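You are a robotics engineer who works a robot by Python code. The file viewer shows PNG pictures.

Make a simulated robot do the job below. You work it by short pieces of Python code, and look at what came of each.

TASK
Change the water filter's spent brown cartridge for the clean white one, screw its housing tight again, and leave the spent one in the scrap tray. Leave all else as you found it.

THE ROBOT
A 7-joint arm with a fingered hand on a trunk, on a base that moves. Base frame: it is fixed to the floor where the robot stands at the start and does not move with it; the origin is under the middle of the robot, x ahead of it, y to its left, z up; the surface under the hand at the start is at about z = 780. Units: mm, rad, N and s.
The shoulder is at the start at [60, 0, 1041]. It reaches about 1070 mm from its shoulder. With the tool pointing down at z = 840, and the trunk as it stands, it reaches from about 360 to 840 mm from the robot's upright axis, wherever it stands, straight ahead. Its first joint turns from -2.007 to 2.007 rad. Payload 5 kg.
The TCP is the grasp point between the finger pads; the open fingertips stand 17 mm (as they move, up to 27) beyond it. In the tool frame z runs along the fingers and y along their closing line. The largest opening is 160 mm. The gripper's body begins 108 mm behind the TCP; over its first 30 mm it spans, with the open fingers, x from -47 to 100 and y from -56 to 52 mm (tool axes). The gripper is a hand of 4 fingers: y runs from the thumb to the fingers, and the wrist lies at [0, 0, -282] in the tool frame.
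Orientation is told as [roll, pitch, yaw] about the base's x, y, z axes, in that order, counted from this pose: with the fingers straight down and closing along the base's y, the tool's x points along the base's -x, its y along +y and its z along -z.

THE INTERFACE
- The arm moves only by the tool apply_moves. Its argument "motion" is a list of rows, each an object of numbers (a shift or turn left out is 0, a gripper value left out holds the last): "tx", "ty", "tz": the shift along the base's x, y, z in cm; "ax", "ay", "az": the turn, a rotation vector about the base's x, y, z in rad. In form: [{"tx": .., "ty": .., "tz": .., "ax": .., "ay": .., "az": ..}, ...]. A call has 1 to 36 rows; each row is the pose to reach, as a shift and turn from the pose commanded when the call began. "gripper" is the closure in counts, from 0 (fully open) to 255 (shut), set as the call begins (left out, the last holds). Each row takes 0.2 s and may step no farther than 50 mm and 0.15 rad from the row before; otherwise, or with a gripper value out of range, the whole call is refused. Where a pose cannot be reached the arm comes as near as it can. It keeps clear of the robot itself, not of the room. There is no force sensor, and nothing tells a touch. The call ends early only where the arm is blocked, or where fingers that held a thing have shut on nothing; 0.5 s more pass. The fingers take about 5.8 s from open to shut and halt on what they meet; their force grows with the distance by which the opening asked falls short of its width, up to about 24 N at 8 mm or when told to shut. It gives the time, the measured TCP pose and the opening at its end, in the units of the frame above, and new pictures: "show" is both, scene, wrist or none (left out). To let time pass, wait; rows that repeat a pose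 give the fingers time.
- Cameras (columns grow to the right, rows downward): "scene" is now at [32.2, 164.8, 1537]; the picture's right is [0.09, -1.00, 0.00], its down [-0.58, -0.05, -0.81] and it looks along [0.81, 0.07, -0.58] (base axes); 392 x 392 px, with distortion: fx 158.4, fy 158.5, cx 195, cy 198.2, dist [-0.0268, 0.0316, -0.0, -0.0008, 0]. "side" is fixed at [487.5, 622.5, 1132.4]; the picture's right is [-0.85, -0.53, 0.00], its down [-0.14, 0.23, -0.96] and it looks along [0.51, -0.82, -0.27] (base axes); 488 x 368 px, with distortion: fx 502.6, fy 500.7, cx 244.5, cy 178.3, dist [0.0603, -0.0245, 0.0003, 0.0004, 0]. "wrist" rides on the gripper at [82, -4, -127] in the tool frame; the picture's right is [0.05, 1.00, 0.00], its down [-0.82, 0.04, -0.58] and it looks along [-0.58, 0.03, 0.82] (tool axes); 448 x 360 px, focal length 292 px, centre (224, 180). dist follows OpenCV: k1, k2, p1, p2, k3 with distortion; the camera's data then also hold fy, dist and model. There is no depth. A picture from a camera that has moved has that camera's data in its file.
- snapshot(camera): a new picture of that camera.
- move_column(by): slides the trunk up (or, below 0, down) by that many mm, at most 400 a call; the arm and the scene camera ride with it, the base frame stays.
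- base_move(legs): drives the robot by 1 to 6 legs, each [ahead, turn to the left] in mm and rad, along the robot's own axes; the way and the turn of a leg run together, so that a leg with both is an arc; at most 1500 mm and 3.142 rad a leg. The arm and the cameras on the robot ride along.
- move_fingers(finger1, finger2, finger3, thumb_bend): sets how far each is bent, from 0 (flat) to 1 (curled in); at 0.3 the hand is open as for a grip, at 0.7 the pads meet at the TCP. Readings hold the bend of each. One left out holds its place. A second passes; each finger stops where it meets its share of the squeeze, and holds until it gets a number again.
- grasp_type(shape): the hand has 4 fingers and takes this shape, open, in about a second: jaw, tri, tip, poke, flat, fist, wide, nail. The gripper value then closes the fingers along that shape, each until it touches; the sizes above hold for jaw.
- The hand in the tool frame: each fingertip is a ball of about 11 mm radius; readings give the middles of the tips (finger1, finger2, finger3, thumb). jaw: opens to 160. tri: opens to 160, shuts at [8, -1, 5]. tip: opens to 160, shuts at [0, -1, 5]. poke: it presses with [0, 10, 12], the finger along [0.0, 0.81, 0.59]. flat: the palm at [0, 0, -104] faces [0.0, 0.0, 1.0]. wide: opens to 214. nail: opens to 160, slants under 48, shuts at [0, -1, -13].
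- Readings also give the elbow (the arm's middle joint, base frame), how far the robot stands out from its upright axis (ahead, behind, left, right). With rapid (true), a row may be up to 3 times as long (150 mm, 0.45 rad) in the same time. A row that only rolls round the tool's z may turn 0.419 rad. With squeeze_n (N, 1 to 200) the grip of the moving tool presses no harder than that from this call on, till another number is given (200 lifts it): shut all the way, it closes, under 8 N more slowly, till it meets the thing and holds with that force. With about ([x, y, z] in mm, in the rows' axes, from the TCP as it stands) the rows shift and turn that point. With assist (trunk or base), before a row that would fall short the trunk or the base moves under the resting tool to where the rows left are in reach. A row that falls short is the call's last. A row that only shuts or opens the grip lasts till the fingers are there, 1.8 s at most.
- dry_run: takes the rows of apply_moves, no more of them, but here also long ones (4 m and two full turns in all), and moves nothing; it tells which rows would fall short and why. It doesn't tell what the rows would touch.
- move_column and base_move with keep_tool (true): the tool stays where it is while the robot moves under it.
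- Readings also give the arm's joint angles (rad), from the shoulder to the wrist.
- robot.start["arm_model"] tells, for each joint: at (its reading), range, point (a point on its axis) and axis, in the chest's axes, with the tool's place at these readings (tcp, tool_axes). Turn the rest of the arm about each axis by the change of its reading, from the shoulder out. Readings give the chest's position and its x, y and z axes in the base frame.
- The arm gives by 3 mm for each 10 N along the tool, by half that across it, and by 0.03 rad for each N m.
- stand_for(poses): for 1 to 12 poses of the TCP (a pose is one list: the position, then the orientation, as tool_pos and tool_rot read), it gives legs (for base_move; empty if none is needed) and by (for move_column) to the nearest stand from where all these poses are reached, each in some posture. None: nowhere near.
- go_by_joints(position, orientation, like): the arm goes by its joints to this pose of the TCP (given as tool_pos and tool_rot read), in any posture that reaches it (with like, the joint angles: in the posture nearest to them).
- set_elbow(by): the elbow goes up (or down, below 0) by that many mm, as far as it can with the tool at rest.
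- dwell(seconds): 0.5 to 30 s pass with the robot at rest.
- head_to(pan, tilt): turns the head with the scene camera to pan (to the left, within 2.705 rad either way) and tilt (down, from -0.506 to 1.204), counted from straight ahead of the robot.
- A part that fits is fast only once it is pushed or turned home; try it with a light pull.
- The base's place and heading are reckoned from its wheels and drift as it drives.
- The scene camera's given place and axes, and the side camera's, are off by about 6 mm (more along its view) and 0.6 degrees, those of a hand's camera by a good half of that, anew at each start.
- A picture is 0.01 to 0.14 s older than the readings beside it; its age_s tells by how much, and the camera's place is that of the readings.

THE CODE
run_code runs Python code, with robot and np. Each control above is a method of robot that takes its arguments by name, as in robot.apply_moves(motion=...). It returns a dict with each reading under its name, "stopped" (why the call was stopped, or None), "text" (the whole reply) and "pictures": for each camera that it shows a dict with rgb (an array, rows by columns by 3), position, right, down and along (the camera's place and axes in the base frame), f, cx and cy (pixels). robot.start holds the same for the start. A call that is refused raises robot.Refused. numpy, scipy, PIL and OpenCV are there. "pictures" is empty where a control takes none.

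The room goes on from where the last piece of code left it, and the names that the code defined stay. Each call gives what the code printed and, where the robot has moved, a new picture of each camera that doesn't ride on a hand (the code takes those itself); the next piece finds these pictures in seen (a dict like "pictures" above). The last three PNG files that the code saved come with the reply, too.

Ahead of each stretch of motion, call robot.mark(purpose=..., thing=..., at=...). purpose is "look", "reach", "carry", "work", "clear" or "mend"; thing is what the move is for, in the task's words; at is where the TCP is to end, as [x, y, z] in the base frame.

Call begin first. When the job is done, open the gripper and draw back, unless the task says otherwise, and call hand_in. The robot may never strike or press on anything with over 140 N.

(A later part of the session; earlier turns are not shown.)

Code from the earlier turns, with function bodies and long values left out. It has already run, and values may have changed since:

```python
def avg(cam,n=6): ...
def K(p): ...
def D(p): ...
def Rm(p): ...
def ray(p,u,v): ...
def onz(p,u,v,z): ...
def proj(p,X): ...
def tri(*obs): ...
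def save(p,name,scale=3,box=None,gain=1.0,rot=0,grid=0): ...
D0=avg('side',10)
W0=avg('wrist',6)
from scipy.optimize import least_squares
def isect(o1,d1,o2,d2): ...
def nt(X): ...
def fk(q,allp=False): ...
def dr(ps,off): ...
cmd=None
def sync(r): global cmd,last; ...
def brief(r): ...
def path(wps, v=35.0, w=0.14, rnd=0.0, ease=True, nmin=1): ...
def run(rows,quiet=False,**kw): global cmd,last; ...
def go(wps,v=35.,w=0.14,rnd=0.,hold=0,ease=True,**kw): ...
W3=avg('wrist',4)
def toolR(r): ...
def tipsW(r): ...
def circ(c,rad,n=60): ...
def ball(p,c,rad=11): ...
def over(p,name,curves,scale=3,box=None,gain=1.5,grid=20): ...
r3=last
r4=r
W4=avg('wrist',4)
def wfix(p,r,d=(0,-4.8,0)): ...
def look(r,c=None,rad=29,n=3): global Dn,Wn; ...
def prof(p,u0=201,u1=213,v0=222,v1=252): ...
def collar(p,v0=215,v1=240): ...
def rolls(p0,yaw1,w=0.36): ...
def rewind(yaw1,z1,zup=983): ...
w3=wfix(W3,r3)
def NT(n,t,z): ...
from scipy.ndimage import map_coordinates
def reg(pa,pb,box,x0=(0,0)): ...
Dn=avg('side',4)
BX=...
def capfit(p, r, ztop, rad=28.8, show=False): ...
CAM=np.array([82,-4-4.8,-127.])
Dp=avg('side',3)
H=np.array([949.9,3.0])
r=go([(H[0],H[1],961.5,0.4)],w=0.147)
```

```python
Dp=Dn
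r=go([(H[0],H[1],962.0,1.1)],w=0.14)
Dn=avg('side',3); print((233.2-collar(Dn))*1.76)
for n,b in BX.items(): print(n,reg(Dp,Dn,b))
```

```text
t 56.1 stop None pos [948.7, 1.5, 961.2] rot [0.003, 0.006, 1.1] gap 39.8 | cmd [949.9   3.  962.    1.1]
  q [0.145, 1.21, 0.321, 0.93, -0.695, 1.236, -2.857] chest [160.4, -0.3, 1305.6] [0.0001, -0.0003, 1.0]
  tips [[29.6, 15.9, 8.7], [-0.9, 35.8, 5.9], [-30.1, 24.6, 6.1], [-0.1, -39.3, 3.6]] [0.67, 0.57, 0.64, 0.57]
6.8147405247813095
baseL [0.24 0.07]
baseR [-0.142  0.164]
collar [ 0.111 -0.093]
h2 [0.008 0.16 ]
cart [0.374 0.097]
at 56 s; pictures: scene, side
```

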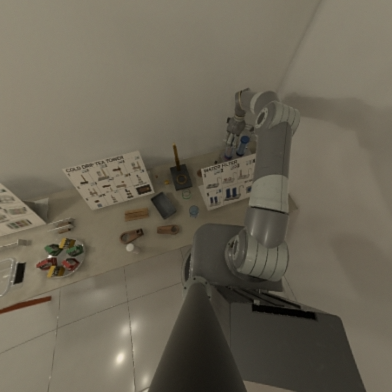

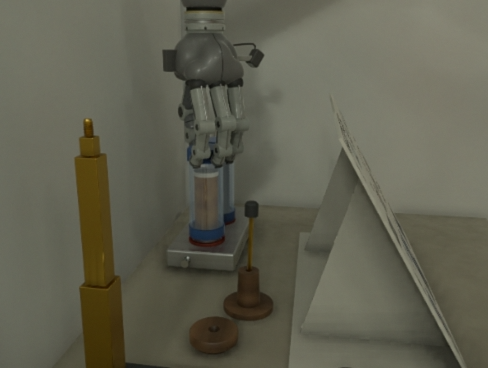

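```python
Dp=Dn
r=run([cmd+[0,0,1.2,0],cmd+[0,0,2.4,0]])
Dn=avg('side',3); print((233.2-collar(Dn))*1.76)
for n,b in BX.items(): print(n,reg(Dp,Dn,b))
```

```text
t 56.5 stop None pos [948.7, 1.5, 961.4] rot [0.003, 0.005, 1.104] gap 39.8 | cmd [949.9   3.  964.4   1.1]
  q [0.145, 1.208, 0.321, 0.93, -0.695, 1.237, -2.857] chest [160.7, -0.3, 1305.5] [0.0004, -0.0003, 1.0]
  tips [[29.6, 15.9, 8.7], [-0.9, 35.8, 5.9], [-30.1, 24.6, 6.1], [-0.1, -39.3, 3.6]] [0.67, 0.57, 0.64, 0.57]
6.7731275964391395
baseL [-0.001 -0.01 ]
baseR [ 0.03  -0.013]
collar [-0.036  0.001]
h2 [0.007 0.009]
cart [-0.063  0.003]
at 57 s; pictures: scene, side
```

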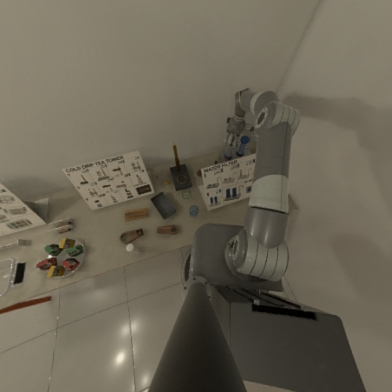

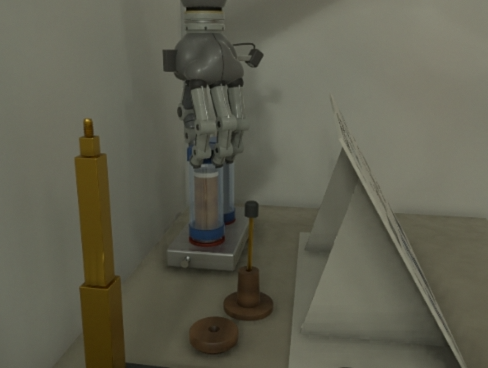

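```python
capfit(Wn,dict(r,tool_rot=[0.008,0.009,0.404]),965.6)
r=run([cmd+[0,0,-2.4,0]]*5,gripper=135)
H=np.array([949.6,4.2])
if r['finger_gap']>66:
    r=run(rewind(-4.5,958.5,986))
    look(r,np.r_[H,966]); print((233.2-collar(Dn))*1.76); capfit(Wn,r,965.7)
```

```text
cap [955.232   3.675] free fit [953.994   3.32   29.882] offset from TCP [4.759 1.279] tool [-4.878 -0.694] tcp [950.473   2.396 962.603]
t 58.0 stop None pos [951.2, 3.9, 962.2] rot [-0.005, -0.003, 1.101] gap 76.6 | cmd [949.9   3.  962.    1.1]
  q [0.143, 1.206, 0.323, 0.93, -0.691, 1.229, -2.852] chest [160.5, 0.1, 1305.6] [0.0001, 0.0001, 1.0]
  tips [[30.3, 49.1, 6.6], [-0.5, 48.9, 5.6], [-29.8, 48.2, 7.0], [-0.1, -51.0, 4.0]] [0.51, 0.51, 0.51, 0.51]
t 62.6 stop None pos [952.5, 3.0, 960.0] rot [0.001, 0.001, 1.786] gap 75.9 | cmd [949.6   4.2 958.5  -4.5]
  q [-0.307, 1.312, -0.742, 0.913, 0.41, 1.36, 2.231] chest [160.5, -0.1, 1305.6] [0.0002, -0.0001, 1.0]
  tips [[30.3, 49.1, 6.6], [-0.5, 48.9, 5.6], [-29.8, 48.2, 7.0], [-0.1, -51.0, 4.0]] [0.51, 0.51, 0.51, 0.51]
6.706678624813135
cap [952.29    3.123] free fit [952.438   2.583  29.254] offset from TCP [-1.294  0.92 ] tool [-1.176  1.068] tcp [953.585   2.203 960.622]
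at 63 s; pictures: scene, side, a.png, b.png
```

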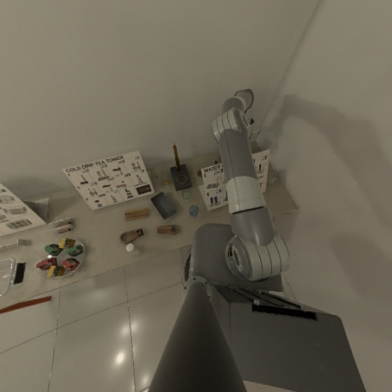

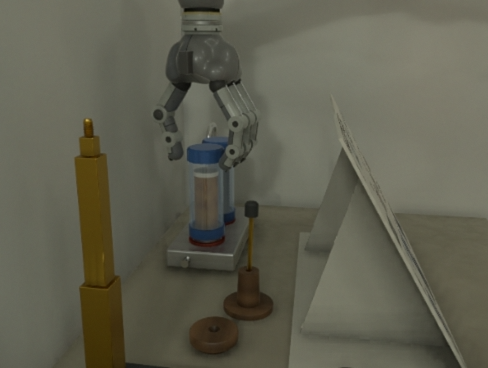

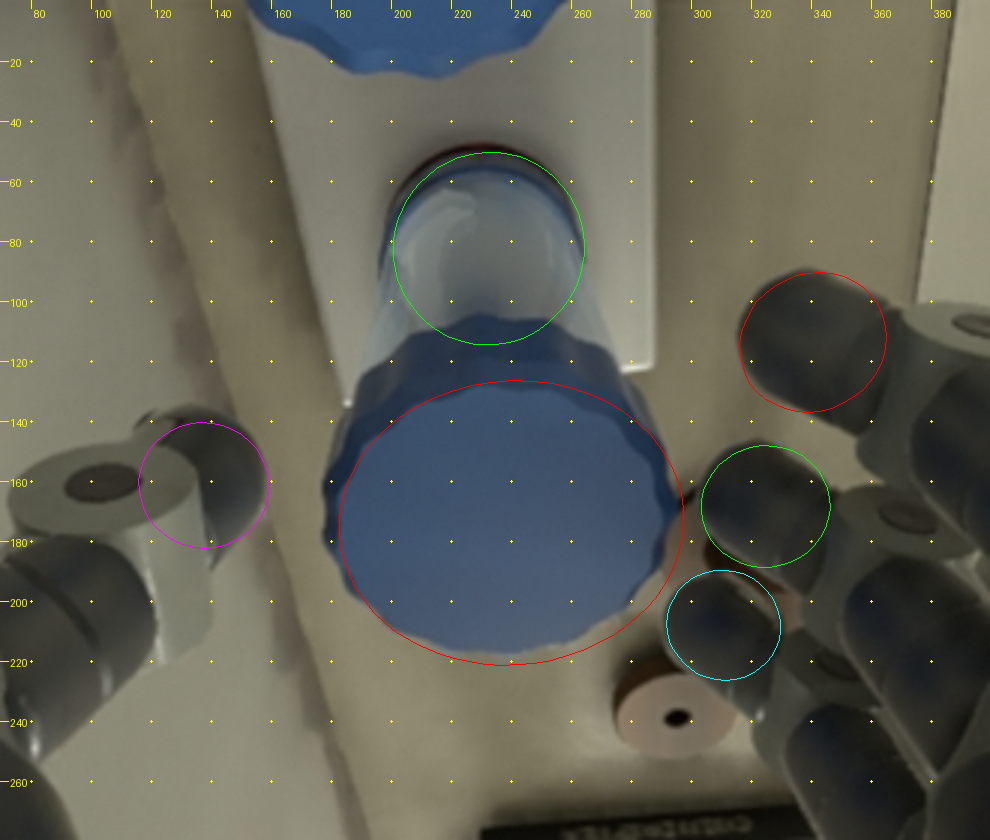

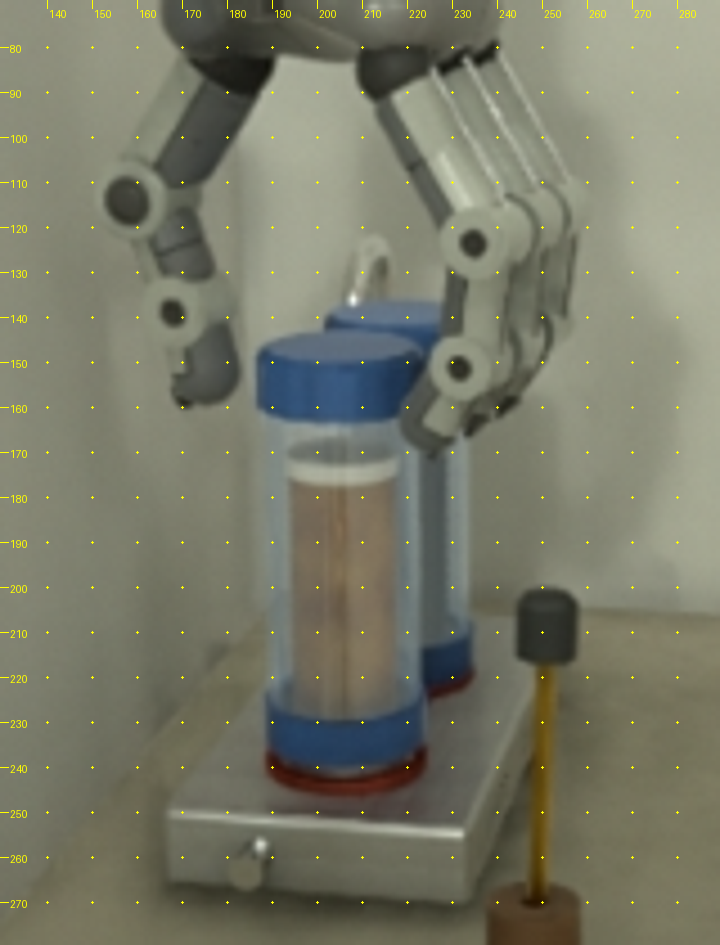

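```python
r=run([cmd.copy()],gripper=255)
Wg=wfix(avg('wrist',2),r); Dp=avg('side',3); capfit(Wg,r,965.7)
H=np.array([949.6,3.3])
r=go([(H[0],H[1],964.5,0.4)],w=0.147)
look(r,np.r_[H,969]); print((233.2-collar(Dn))*1.76)
for n,b in BX.items(): print(n,reg(Dp,Dn,b))
```

```text
t 65.0 stop None pos [952.4, 3.5, 960.3] rot [0.003, 0.001, 1.786] gap 43.1 | cmd [949.6   4.2 958.5  -4.5]
  q [-0.307, 1.312, -0.74, 0.915, 0.408, 1.36, 2.229] chest [160.7, 0.1, 1305.5] [0.0003, 0.0001, 1.0]
  tips [[30.0, 24.1, 5.5], [0.8, 37.7, 5.4], [-29.5, 22.3, 5.6], [0.3, -36.7, 4.3]] [0.63, 0.56, 0.64, 0.57]
cap [950.425   3.991] free fit [950.435   3.543  29.187] offset from TCP [-1.412 -0.158] tool [-0.147  1.413] tcp [951.836   4.149 958.831]
t 72.7 stop None pos [953.0, 1.4, 961.7] rot [0.005, 0.003, 0.403] gap 42.5 | cmd [949.6   3.3 964.5   0.4]
  q [0.094, 1.203, 0.208, 0.916, -0.56, 1.23, -2.217] chest [160.4, 0.7, 1306.9] [0.001, 0.0, 1.0]
  tips [[30.0, 24.1, 5.5], [0.8, 37.7, 5.4], [-29.5, 22.3, 5.6], [0.3, -36.7, 4.3]] [0.63, 0.56, 0.64, 0.57]
9.417294117647048
baseL [0.004 0.008]
baseR [ 0.054 -0.002]
collar [-0.101 -1.32 ]
h2 [ 0.037 -0.062]
cart [ 0.049 -0.032]
at 73 s; pictures: scene, side, a.png, b.png
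```

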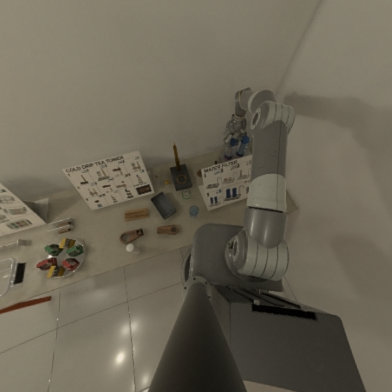

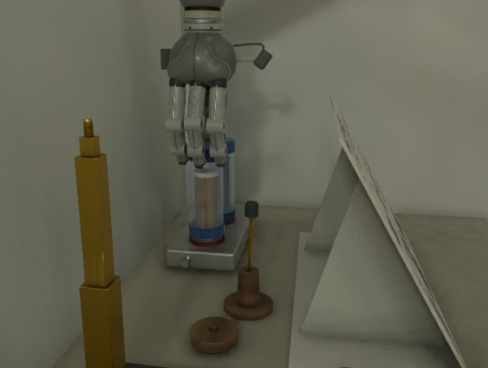

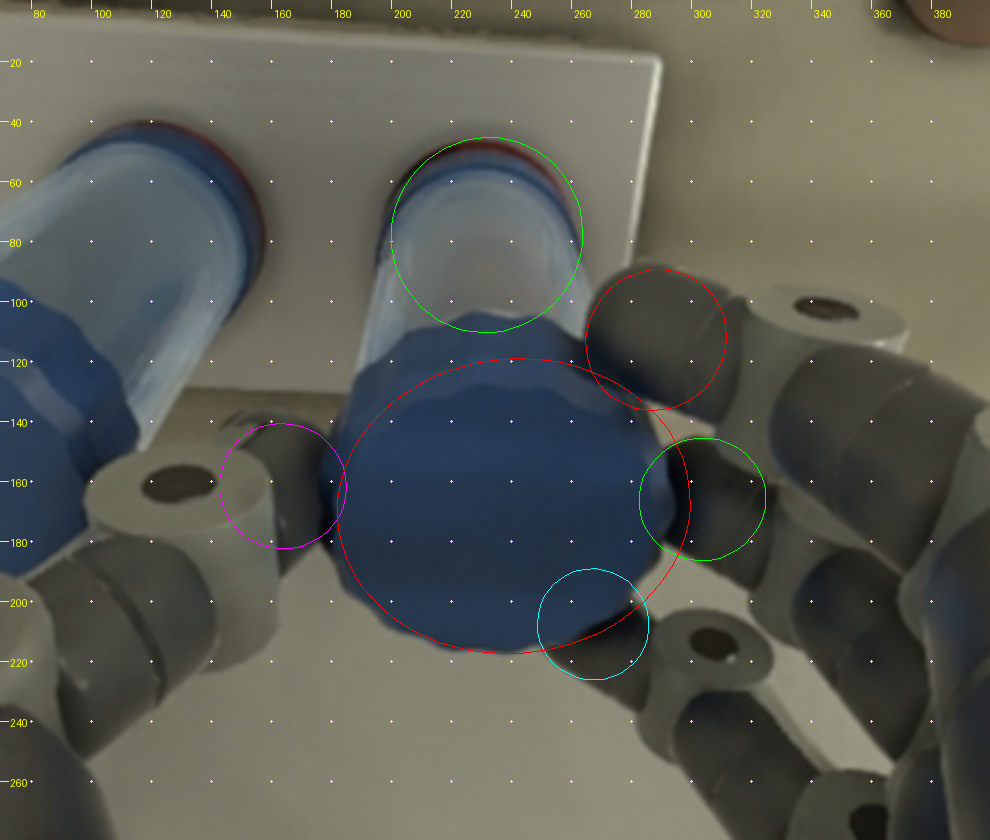

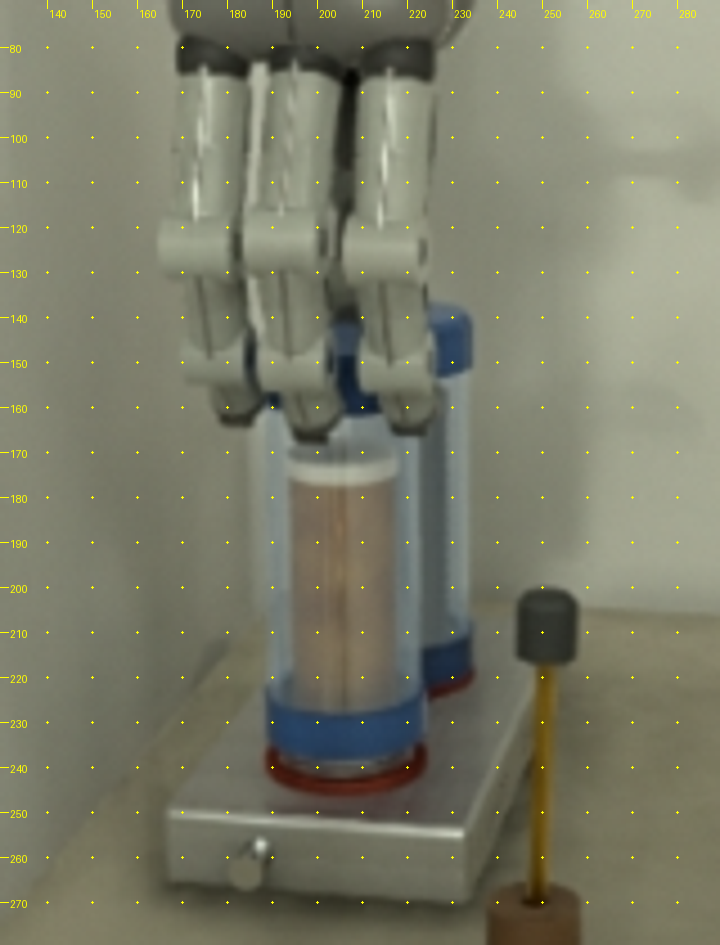

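```python
Dp=Dn
r=go([(H[0],H[1],965.0,1.12)],w=0.14)
Dn=avg('side',5); print((233.2-collar(Dn))*1.76)
for n,b in BX.items(): print(n,reg(Dp,Dn,b))
save(Dn,'a.png',12,(160,205,250,280),1.6,grid=10)
```

```text
t 74.4 stop None pos [950.6, 3.3, 965.7] rot [0.003, 0.002, 1.128] gap 42.8 | cmd [949.6    3.3  965.     1.12]
  q [0.143, 1.204, 0.319, 0.929, -0.688, 1.241, -2.887] chest [160.6, 1.1, 1306.2] [0.0003, 0.0, 1.0]
  tips [[30.0, 24.1, 5.5], [0.8, 37.7, 5.4], [-30.1, 18.8, 5.4], [0.3, -36.7, 4.3]] [0.63, 0.56, 0.66, 0.57]
10.453552185548588
baseL [-0.018  0.006]
baseR [-0.045 -0.019]
collar [-0.094 -0.469]
h2 [-0.131  0.181]
cart [ 0.453 -0.012]
at 74 s; pictures: scene, side, a.png
```

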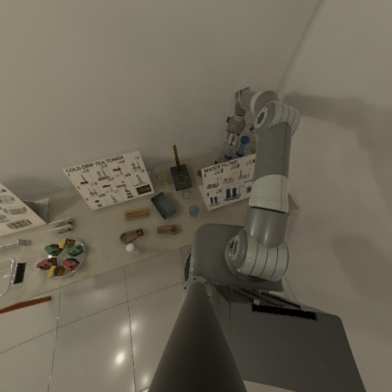

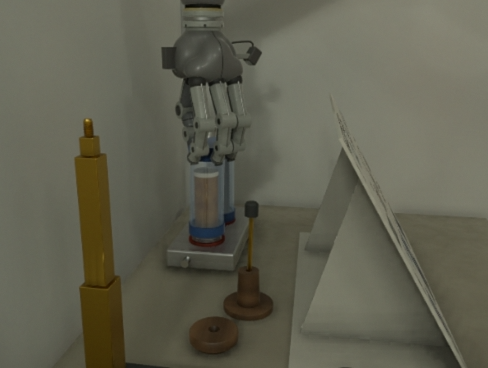

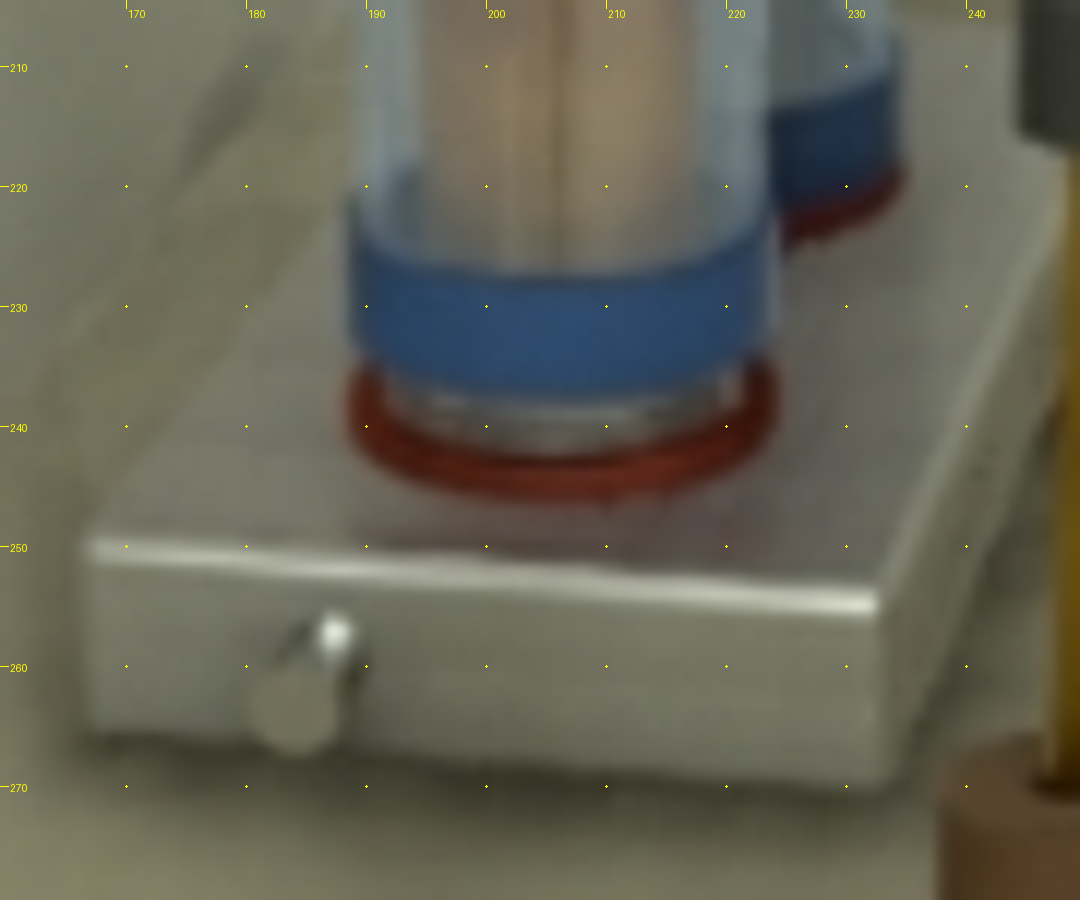

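```python
Wp=Wn
look(r,np.r_[H,969.4]); capfit(Wn,r,969.4)
over(Wp,'c.png',[],3,(70,0,400,280))
```

```text
cap [948.729   4.124] free fit [948.268   3.559  29.437] offset from TCP [-0.938  1.585] tool [-1.03   1.526] tcp [949.667   2.539 966.649]
at 74 s; pictures: a.png, b.png, c.png
```

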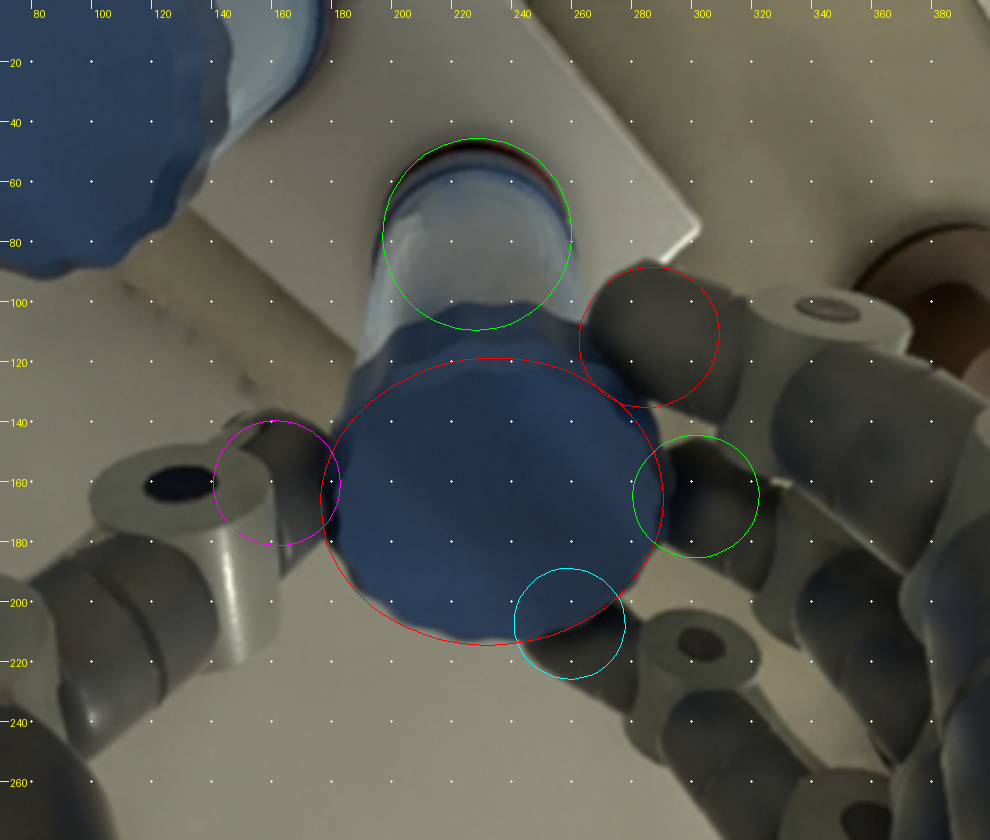

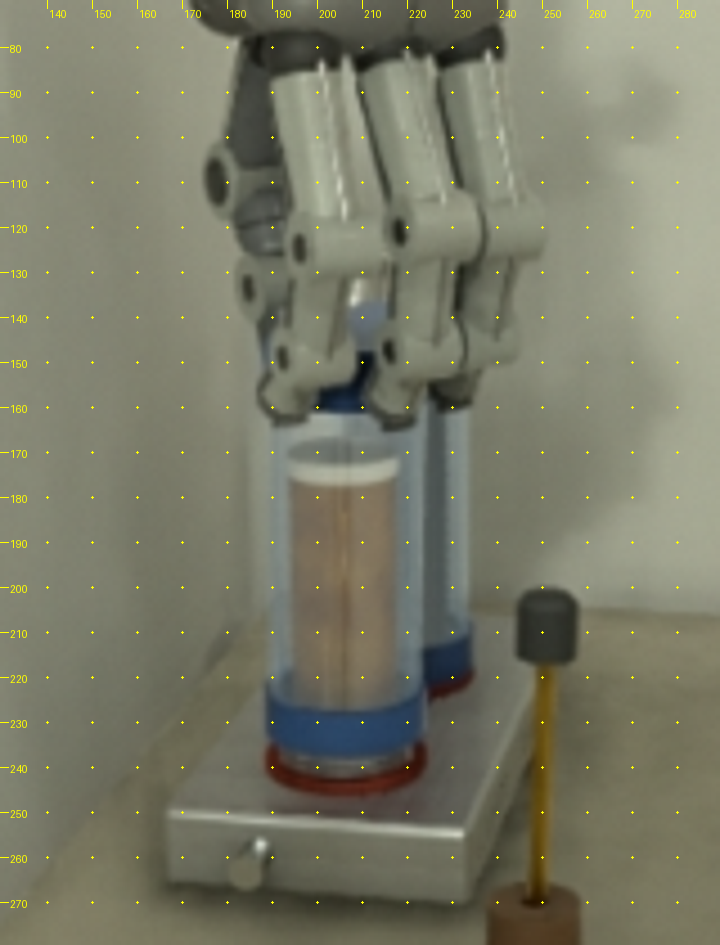

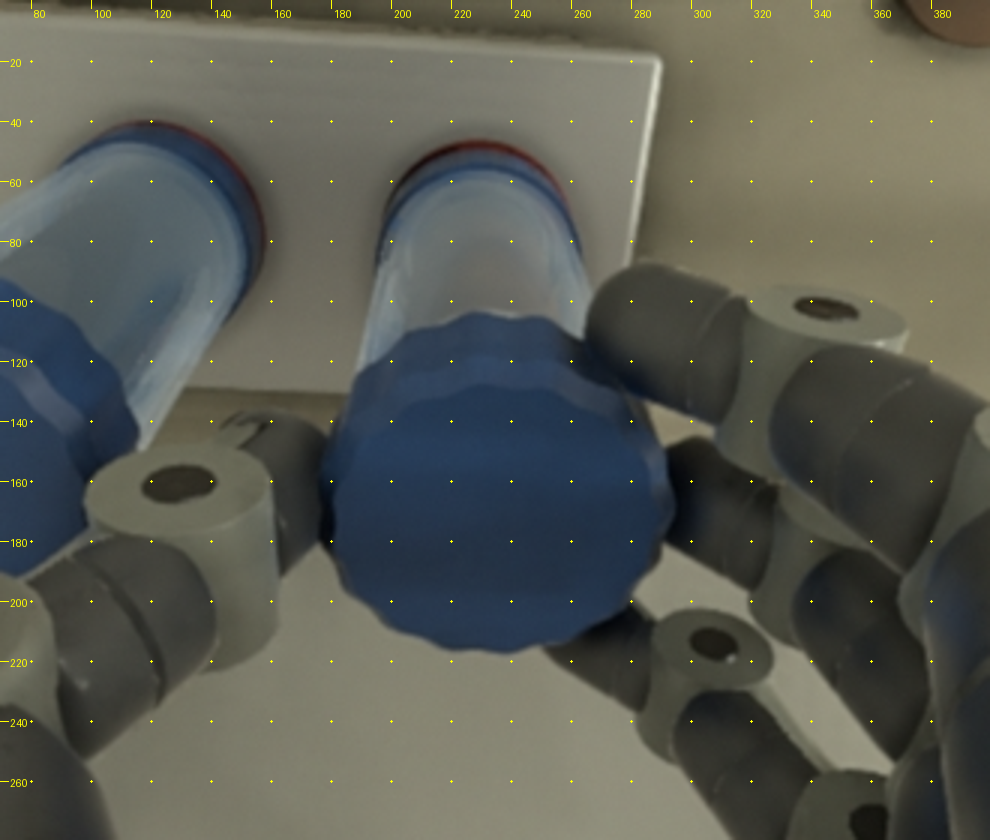

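```python
Dp=Dn
r=run([cmd+[0,0,1.5,0],cmd+[0,0,3,0]])
Dn=avg('side',3); print((233.2-collar(Dn))*1.76)
for n,b in BX.items(): print(n,reg(Dp,Dn,b))
```

```text
t 74.9 stop None pos [951.8, 3.0, 966.7] rot [0.003, 0.002, 1.126] gap 42.8 | cmd [949.6    3.3  968.     1.12]
  q [0.141, 1.204, 0.319, 0.922, -0.688, 1.248, -2.89] chest [160.4, 1.2, 1306.2] [0.0001, 0.0001, 1.0]
  tips [[30.0, 24.1, 5.5], [0.8, 37.7, 5.4], [-30.1, 18.8, 5.4], [0.3, -36.7, 4.3]] [0.63, 0.56, 0.66, 0.57]
13.082750536097183
baseL [ 0.01  -0.001]
baseR [0.01 0.  ]
collar [-0.975 -1.403]
h2 [0.021 0.016]
cart [-0.162 -0.008]
at 75 s; pictures: scene, side
```

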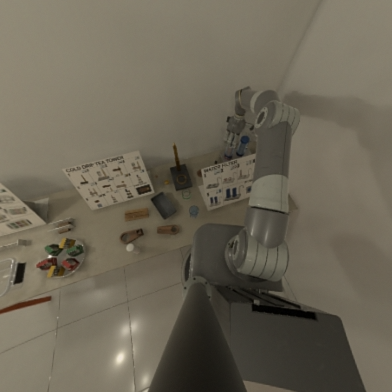

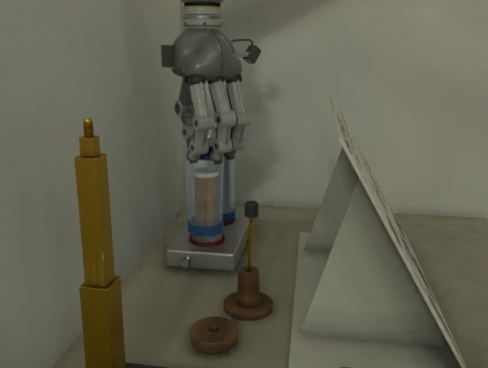

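```python
def sfix(p):
    q=dict(p); q['cx']=p['cx']+1.5; q['cy']=p['cy']+1.0; return q
d0=sfix(D0)
def zat(p,u,v,xy):
    o,d=ray(p,u,v); s=(np.array(xy[:2])-o[:2])@d[:2]/(d[:2]@d[:2]); return (o+s*d)
c1=tri((w3,182,13.5),(d0,234,254.7));c2=tri((w3,279.5,4),(d0,168,250.3));print(c1,c2)
print('table',zat(d0,234.5,270,c1[0]),zat(d0,168.5,265,c2[0]))
h0=np.array([949.3,.8]);e=d0['position'][:2]-h0;e/=np.linalg.norm(e)
print('collar bottom',zat(d0,207,243.3,h0+e*29),'top',zat(d0,207,233.2,h0+e*29),'cap low',zat(d0,206,167.7,h0+e*29),'cap top',zat(d0,206,150.3,h0),'cart top',zat(d0,206,169.8,h0))
PARK=NT(897,-222,0)[:2];print(PARK)
robot.mark(purpose='carry',thing='filter housing',at=[float(PARK[0]),float(PARK[1]),925])
r=go([(H[0]-.5,H[1]-.3,990,1.12),(H[0]-.5,H[1]-.3,1098,0.4)],v=14,w=0.1,rnd=1)
Wn=wfix(avg('wrist',3),r); Dn=avg('side',4); rH=r; WH=Wn; DH=Dn
over(Wn,'a.png',[circ(np.r_[PARK,780],30)],2.5); over(sfix(Dn),'b.png',[circ(np.r_[PARK,780],30)],3.3,(120,30,300,330))
```

```text
(array([881.101,  25.586, 812.12 ]), [0.5, 0.5]) (array([978.198,  67.149, 812.438]), [0.0, 0.0])
table [881.023  25.534 786.274] [978.325  67.261 787.311]
collar bottom [933.327  25.065 819.119] top [933.054  24.861 836.322] cap low [932.522  24.463 943.5  ] cap top [949.346   0.834 964.393] cart top [949.894   1.242 932.705]
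[912.643 144.833]
t 77.8 stop None pos [950.3, 4.0, 1099.4] rot [0.002, 0.001, 0.406] gap 42.0 | cmd [ 949.1    3.  1098.     0.4]
  q [0.093, 1.014, 0.204, 0.916, -0.6, 1.454, -2.313] chest [160.1, 1.2, 1306.2] [-0.0001, 0.0001, 1.0]
  tips [[30.0, 24.1, 5.5], [0.8, 37.7, 5.4], [-30.1, 18.8, 5.4], [0.3, -36.7, 4.3]] [0.63, 0.56, 0.66, 0.57]
at 78 s; pictures: scene, side, a.png, b.png
```

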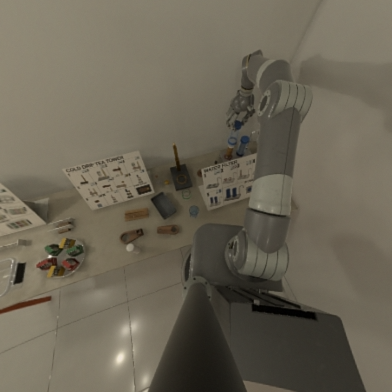

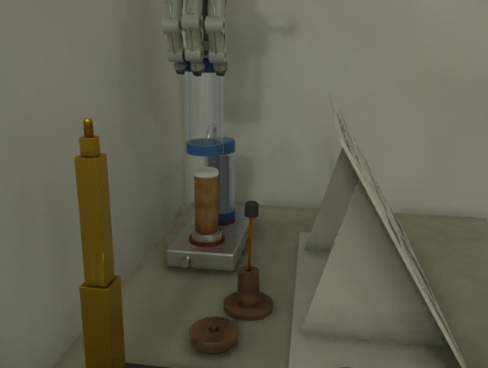

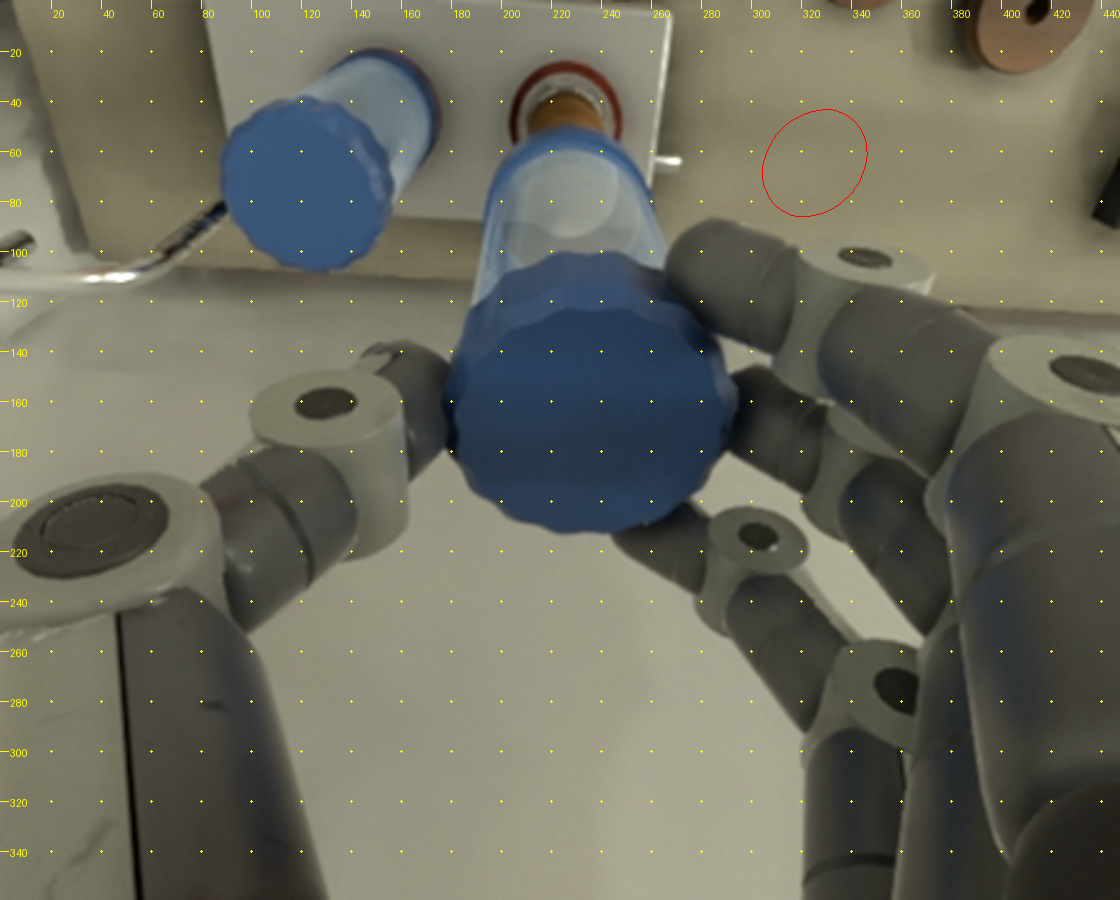

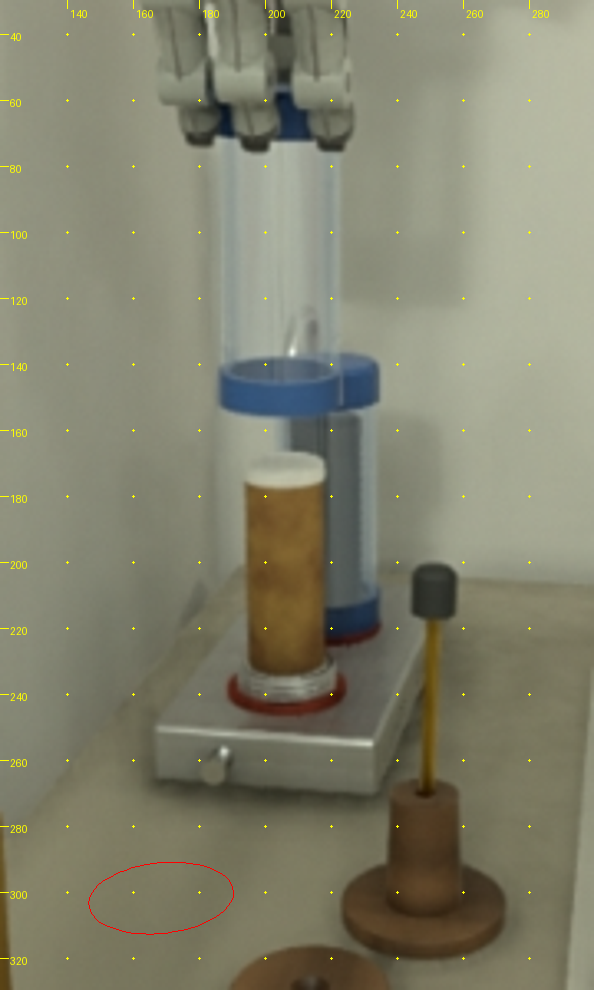

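```python
rows=path([(PARK[0],PARK[1],1085,0.4),(PARK[0],PARK[1],930,0.4)],v=30,rnd=1.5)
rows+=[np.r_[PARK,z,0.4] for z in (926,923.5,921.5)]
r=run(rows)
Wn=wfix(avg('wrist',3),r); Dn=avg('side',4)
over(Wn,'a.png',[circ(np.r_[PARK,785],30)],2.5); over(sfix(Dn),'b.png',[],4,(90,130,290,330))
```

```text
t 81.1 stop None pos [914.7, 144.6, 921.9] rot [0.002, 0.001, 0.408] gap 41.9 | cmd [912.643 144.833 921.5     0.4  ]
  q [-0.089, 1.201, 0.22, 1.042, -0.546, 1.08, -1.941] chest [160.5, 1.3, 1306.2] [0.0002, 0.0001, 1.0]
  tips [[30.0, 24.1, 5.5], [0.8, 37.7, 5.4], [-30.2, 18.9, 6.0], [0.3, -36.7, 4.3]] [0.63, 0.56, 0.66, 0.58]
at 81 s; pictures: scene, side, a.png, b.png
```

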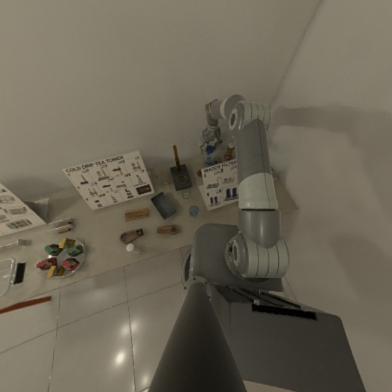

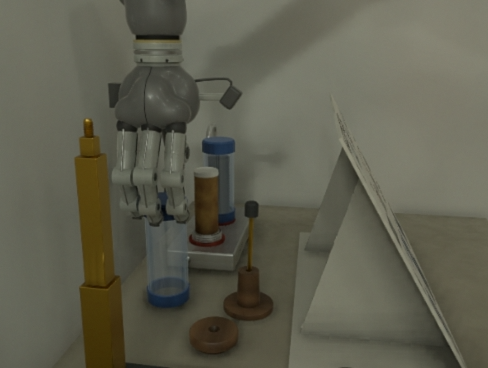

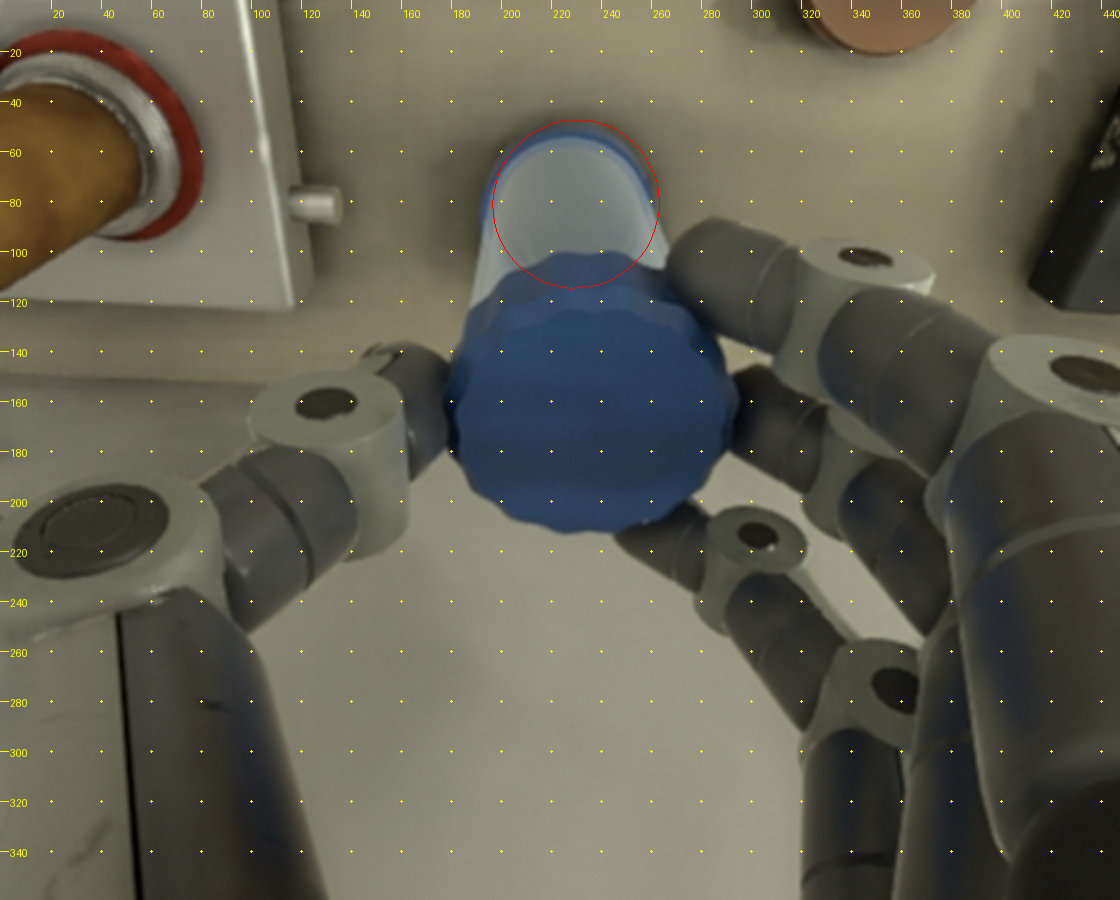

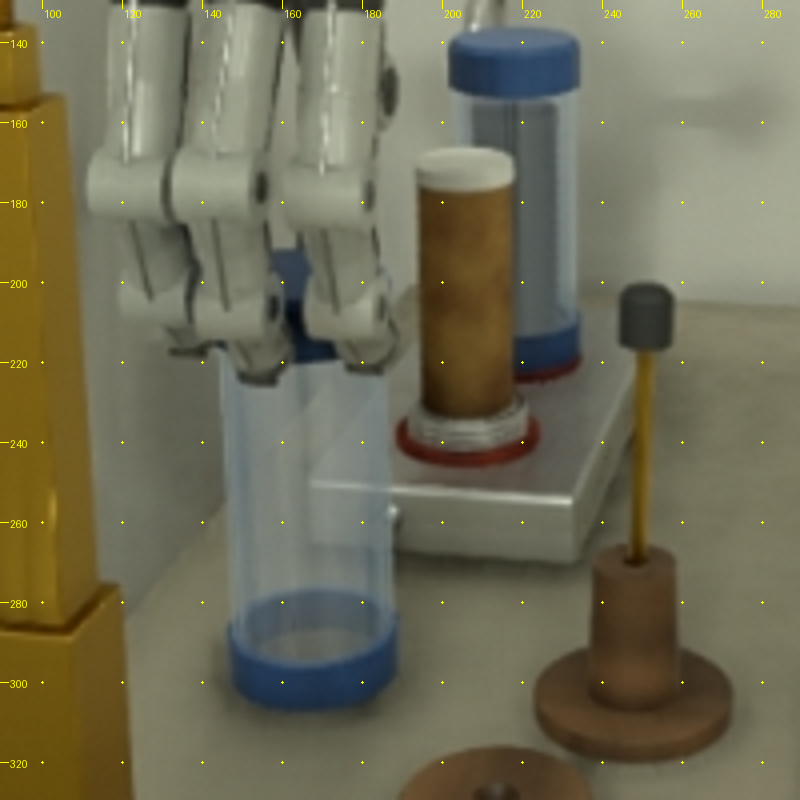

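```python
Dp=Dn; W5=Wn; r5=r
print(tri((Wn,125.5,121.5),(sfix(Dn),167.2,265)), tri((Wn,117,123.5),(sfix(Dn),166.8,250)))
print('collar bottom',zat(sfix(Dn),166,307,PARK+[1.5,0]+e*29))
r=run([cmd+[0,0,-1,0],cmd+[0,0,-2,0]])
Dn=avg('side',4); print(reg(Dp,Dn,(144,285,192,310)))
```

```text
(array([984.711,  68.91 , 788.072]), [4.3, 4.3]) (array([980.394,  67.52 , 812.614]), [0.1, 0.1])
collar bottom [896.706 167.983 787.124]
t 81.9 stop None pos [913.7, 144.7, 920.7] rot [0.002, 0.001, 0.408] gap 41.6 | cmd [912.643 144.833 919.5     0.4  ]
  q [-0.089, 1.203, 0.22, 1.04, -0.546, 1.08, -1.941] chest [160.4, 1.2, 1306.2] [0.0002, 0.0001, 1.0]
  tips [[30.0, 24.1, 5.5], [0.8, 37.7, 5.4], [-30.2, 18.9, 6.0], [0.3, -36.7, 4.3]] [0.63, 0.56, 0.66, 0.58]
[-0.182  0.524]
at 82 s; pictures: scene, side
```

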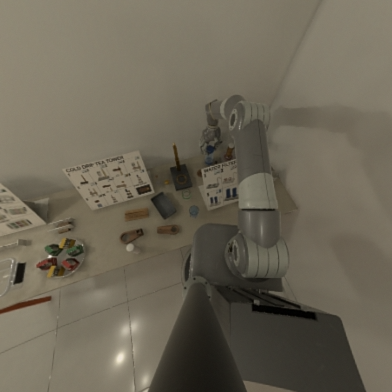

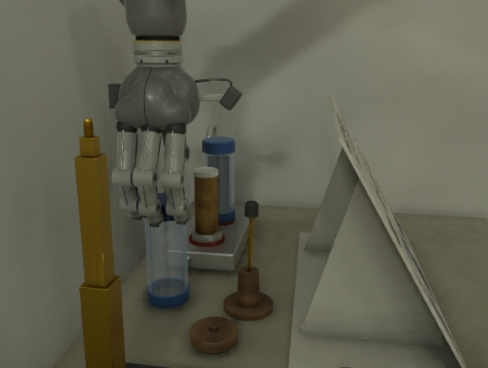

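```python
robot.mark(purpose='clear',thing='filter housing',at=[float(PARK[0]),float(PARK[1]),965])
c0=cmd.copy()
r=run([c0+[0,0,1,0]]*6+[c0+[0,0,dz,0] for dz in (4,12,26,40,48)],gripper=135)
W6=wfix(avg('wrist',3),r); r6=r; D6=avg('side',4); capfit(W6,r,928)
robot.mark(purpose='reach',thing='spent brown cartridge',at=[950,3,921])
C=np.array([949.3,2.8])
r=go([(C[0]-8,C[1]+20,990,-1.0),(C[0],C[1],958,-1.17)],v=25,rnd=1,gripper=155)
W7=wfix(avg('wrist',3),r); r7=r; D7=avg('side',4)
over(W7,'a.png',[circ([950.8,2.8,931],19),circ([950.8,2.8,815],30)],3,(70,0,400,280)); over(sfix(D7),'b.png',[circ([950.8,2.8,931],19)]+[ball(D7,t) for t in tipsW(r)],4,(120,80,290,320))
```

```text
t 85.2 stop None pos [913.4, 144.5, 968.5] rot [0.002, 0.001, 0.408] gap 75.8 | cmd [912.643 144.833 967.5     0.4  ]
  q [-0.084, 1.121, 0.225, 1.073, -0.552, 1.138, -1.963] chest [160.4, 1.2, 1306.2] [0.0001, 0.0001, 1.0]
  tips [[29.8, 47.6, 6.0], [0.4, 48.6, 6.2], [-30.9, 48.7, 6.1], [-0.6, -50.3, 4.0]] [0.51, 0.51, 0.51, 0.51]
cap [909.903 147.894] free fit [910.54  148.19   28.241] offset from TCP [-4.062  3.704] tool [2.259 5.012] tcp [913.965 144.19  968.126]
t 88.5 stop None pos [949.5, 2.3, 958.4] rot [-0.005, 0.0, -1.167] gap 62.3 | cmd [949.3    2.8  958.    -1.17]
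  q [-0.033, 1.196, -0.075, 0.925, -0.255, 1.206, -0.766] chest [160.4, 1.3, 1306.2] [0.0002, 0.0002, 1.0]
  tips [[29.8, 42.4, 6.2], [0.2, 41.4, 6.1], [-31.3, 40.9, 5.9], [-0.1, -44.0, 4.0]] [0.54, 0.55, 0.55, 0.54]
at 88 s; pictures: scene, side, a.png, b.png
```

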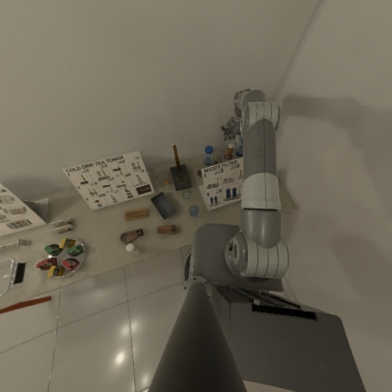

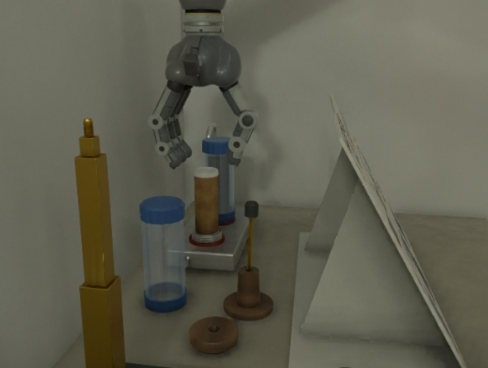

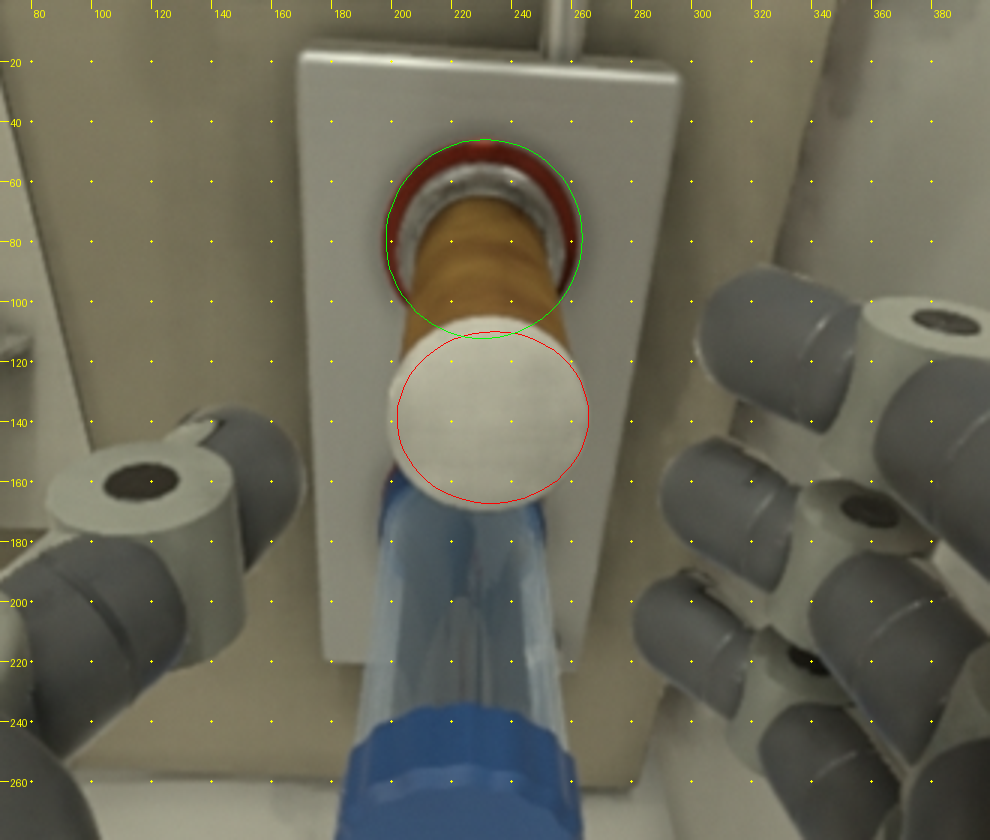

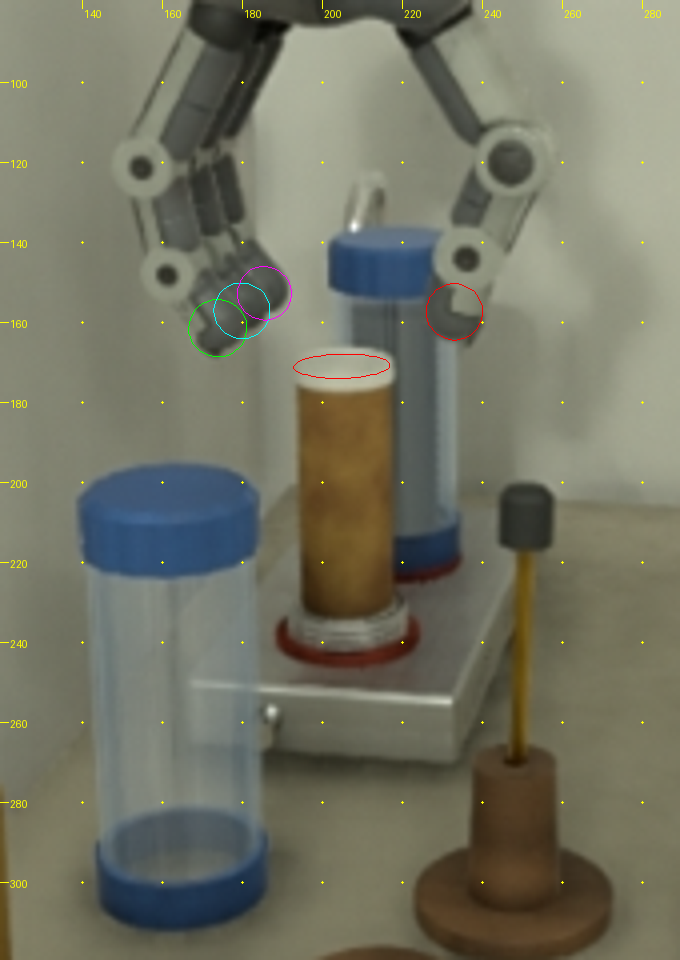

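```python
C=np.array([949.5,2.6])
r=go([(C[0],C[1],921,-1.17)],v=14)
r=run([cmd.copy()],gripper=255)
W8=wfix(avg('wrist',3),r); r8=r; D8=avg('side',4)
over(W8,'a.png',[circ([950,2.3,932],19.8),circ([950,2.3,815],30)],3,(70,0,400,280)); over(sfix(D8),'b.png',[],4,(120,80,290,320))
```

```text
t 89.9 stop None pos [950.6, 3.3, 920.6] rot [-0.005, -0.003, -1.165] gap 62.3 | cmd [949.5    2.6  921.    -1.17]
  q [-0.03, 1.264, -0.068, 0.888, -0.244, 1.164, -0.75] chest [160.3, 1.2, 1306.2] [0.0, 0.0001, 1.0]
  tips [[29.8, 42.4, 6.2], [0.2, 41.4, 6.1], [-31.3, 40.9, 5.9], [-0.1, -44.0, 4.0]] [0.54, 0.55, 0.55, 0.54]
t 93.0 stop None pos [950.5, 3.1, 920.1] rot [0.0, -0.003, -1.165] gap 19.5 | cmd [949.5    2.6  921.    -1.17]
  q [-0.03, 1.262, -0.068, 0.894, -0.243, 1.157, -0.749] chest [160.3, 1.1, 1306.2] [0.0001, 0.0, 1.0]
  tips [[29.5, -1.5, 1.7], [0.8, 32.3, 7.2], [-29.9, -1.7, 1.9], [0.6, -22.9, 2.1]] [0.75, 0.59, 0.75, 0.63]
at 93 s; pictures: scene, side, a.png, b.png
```

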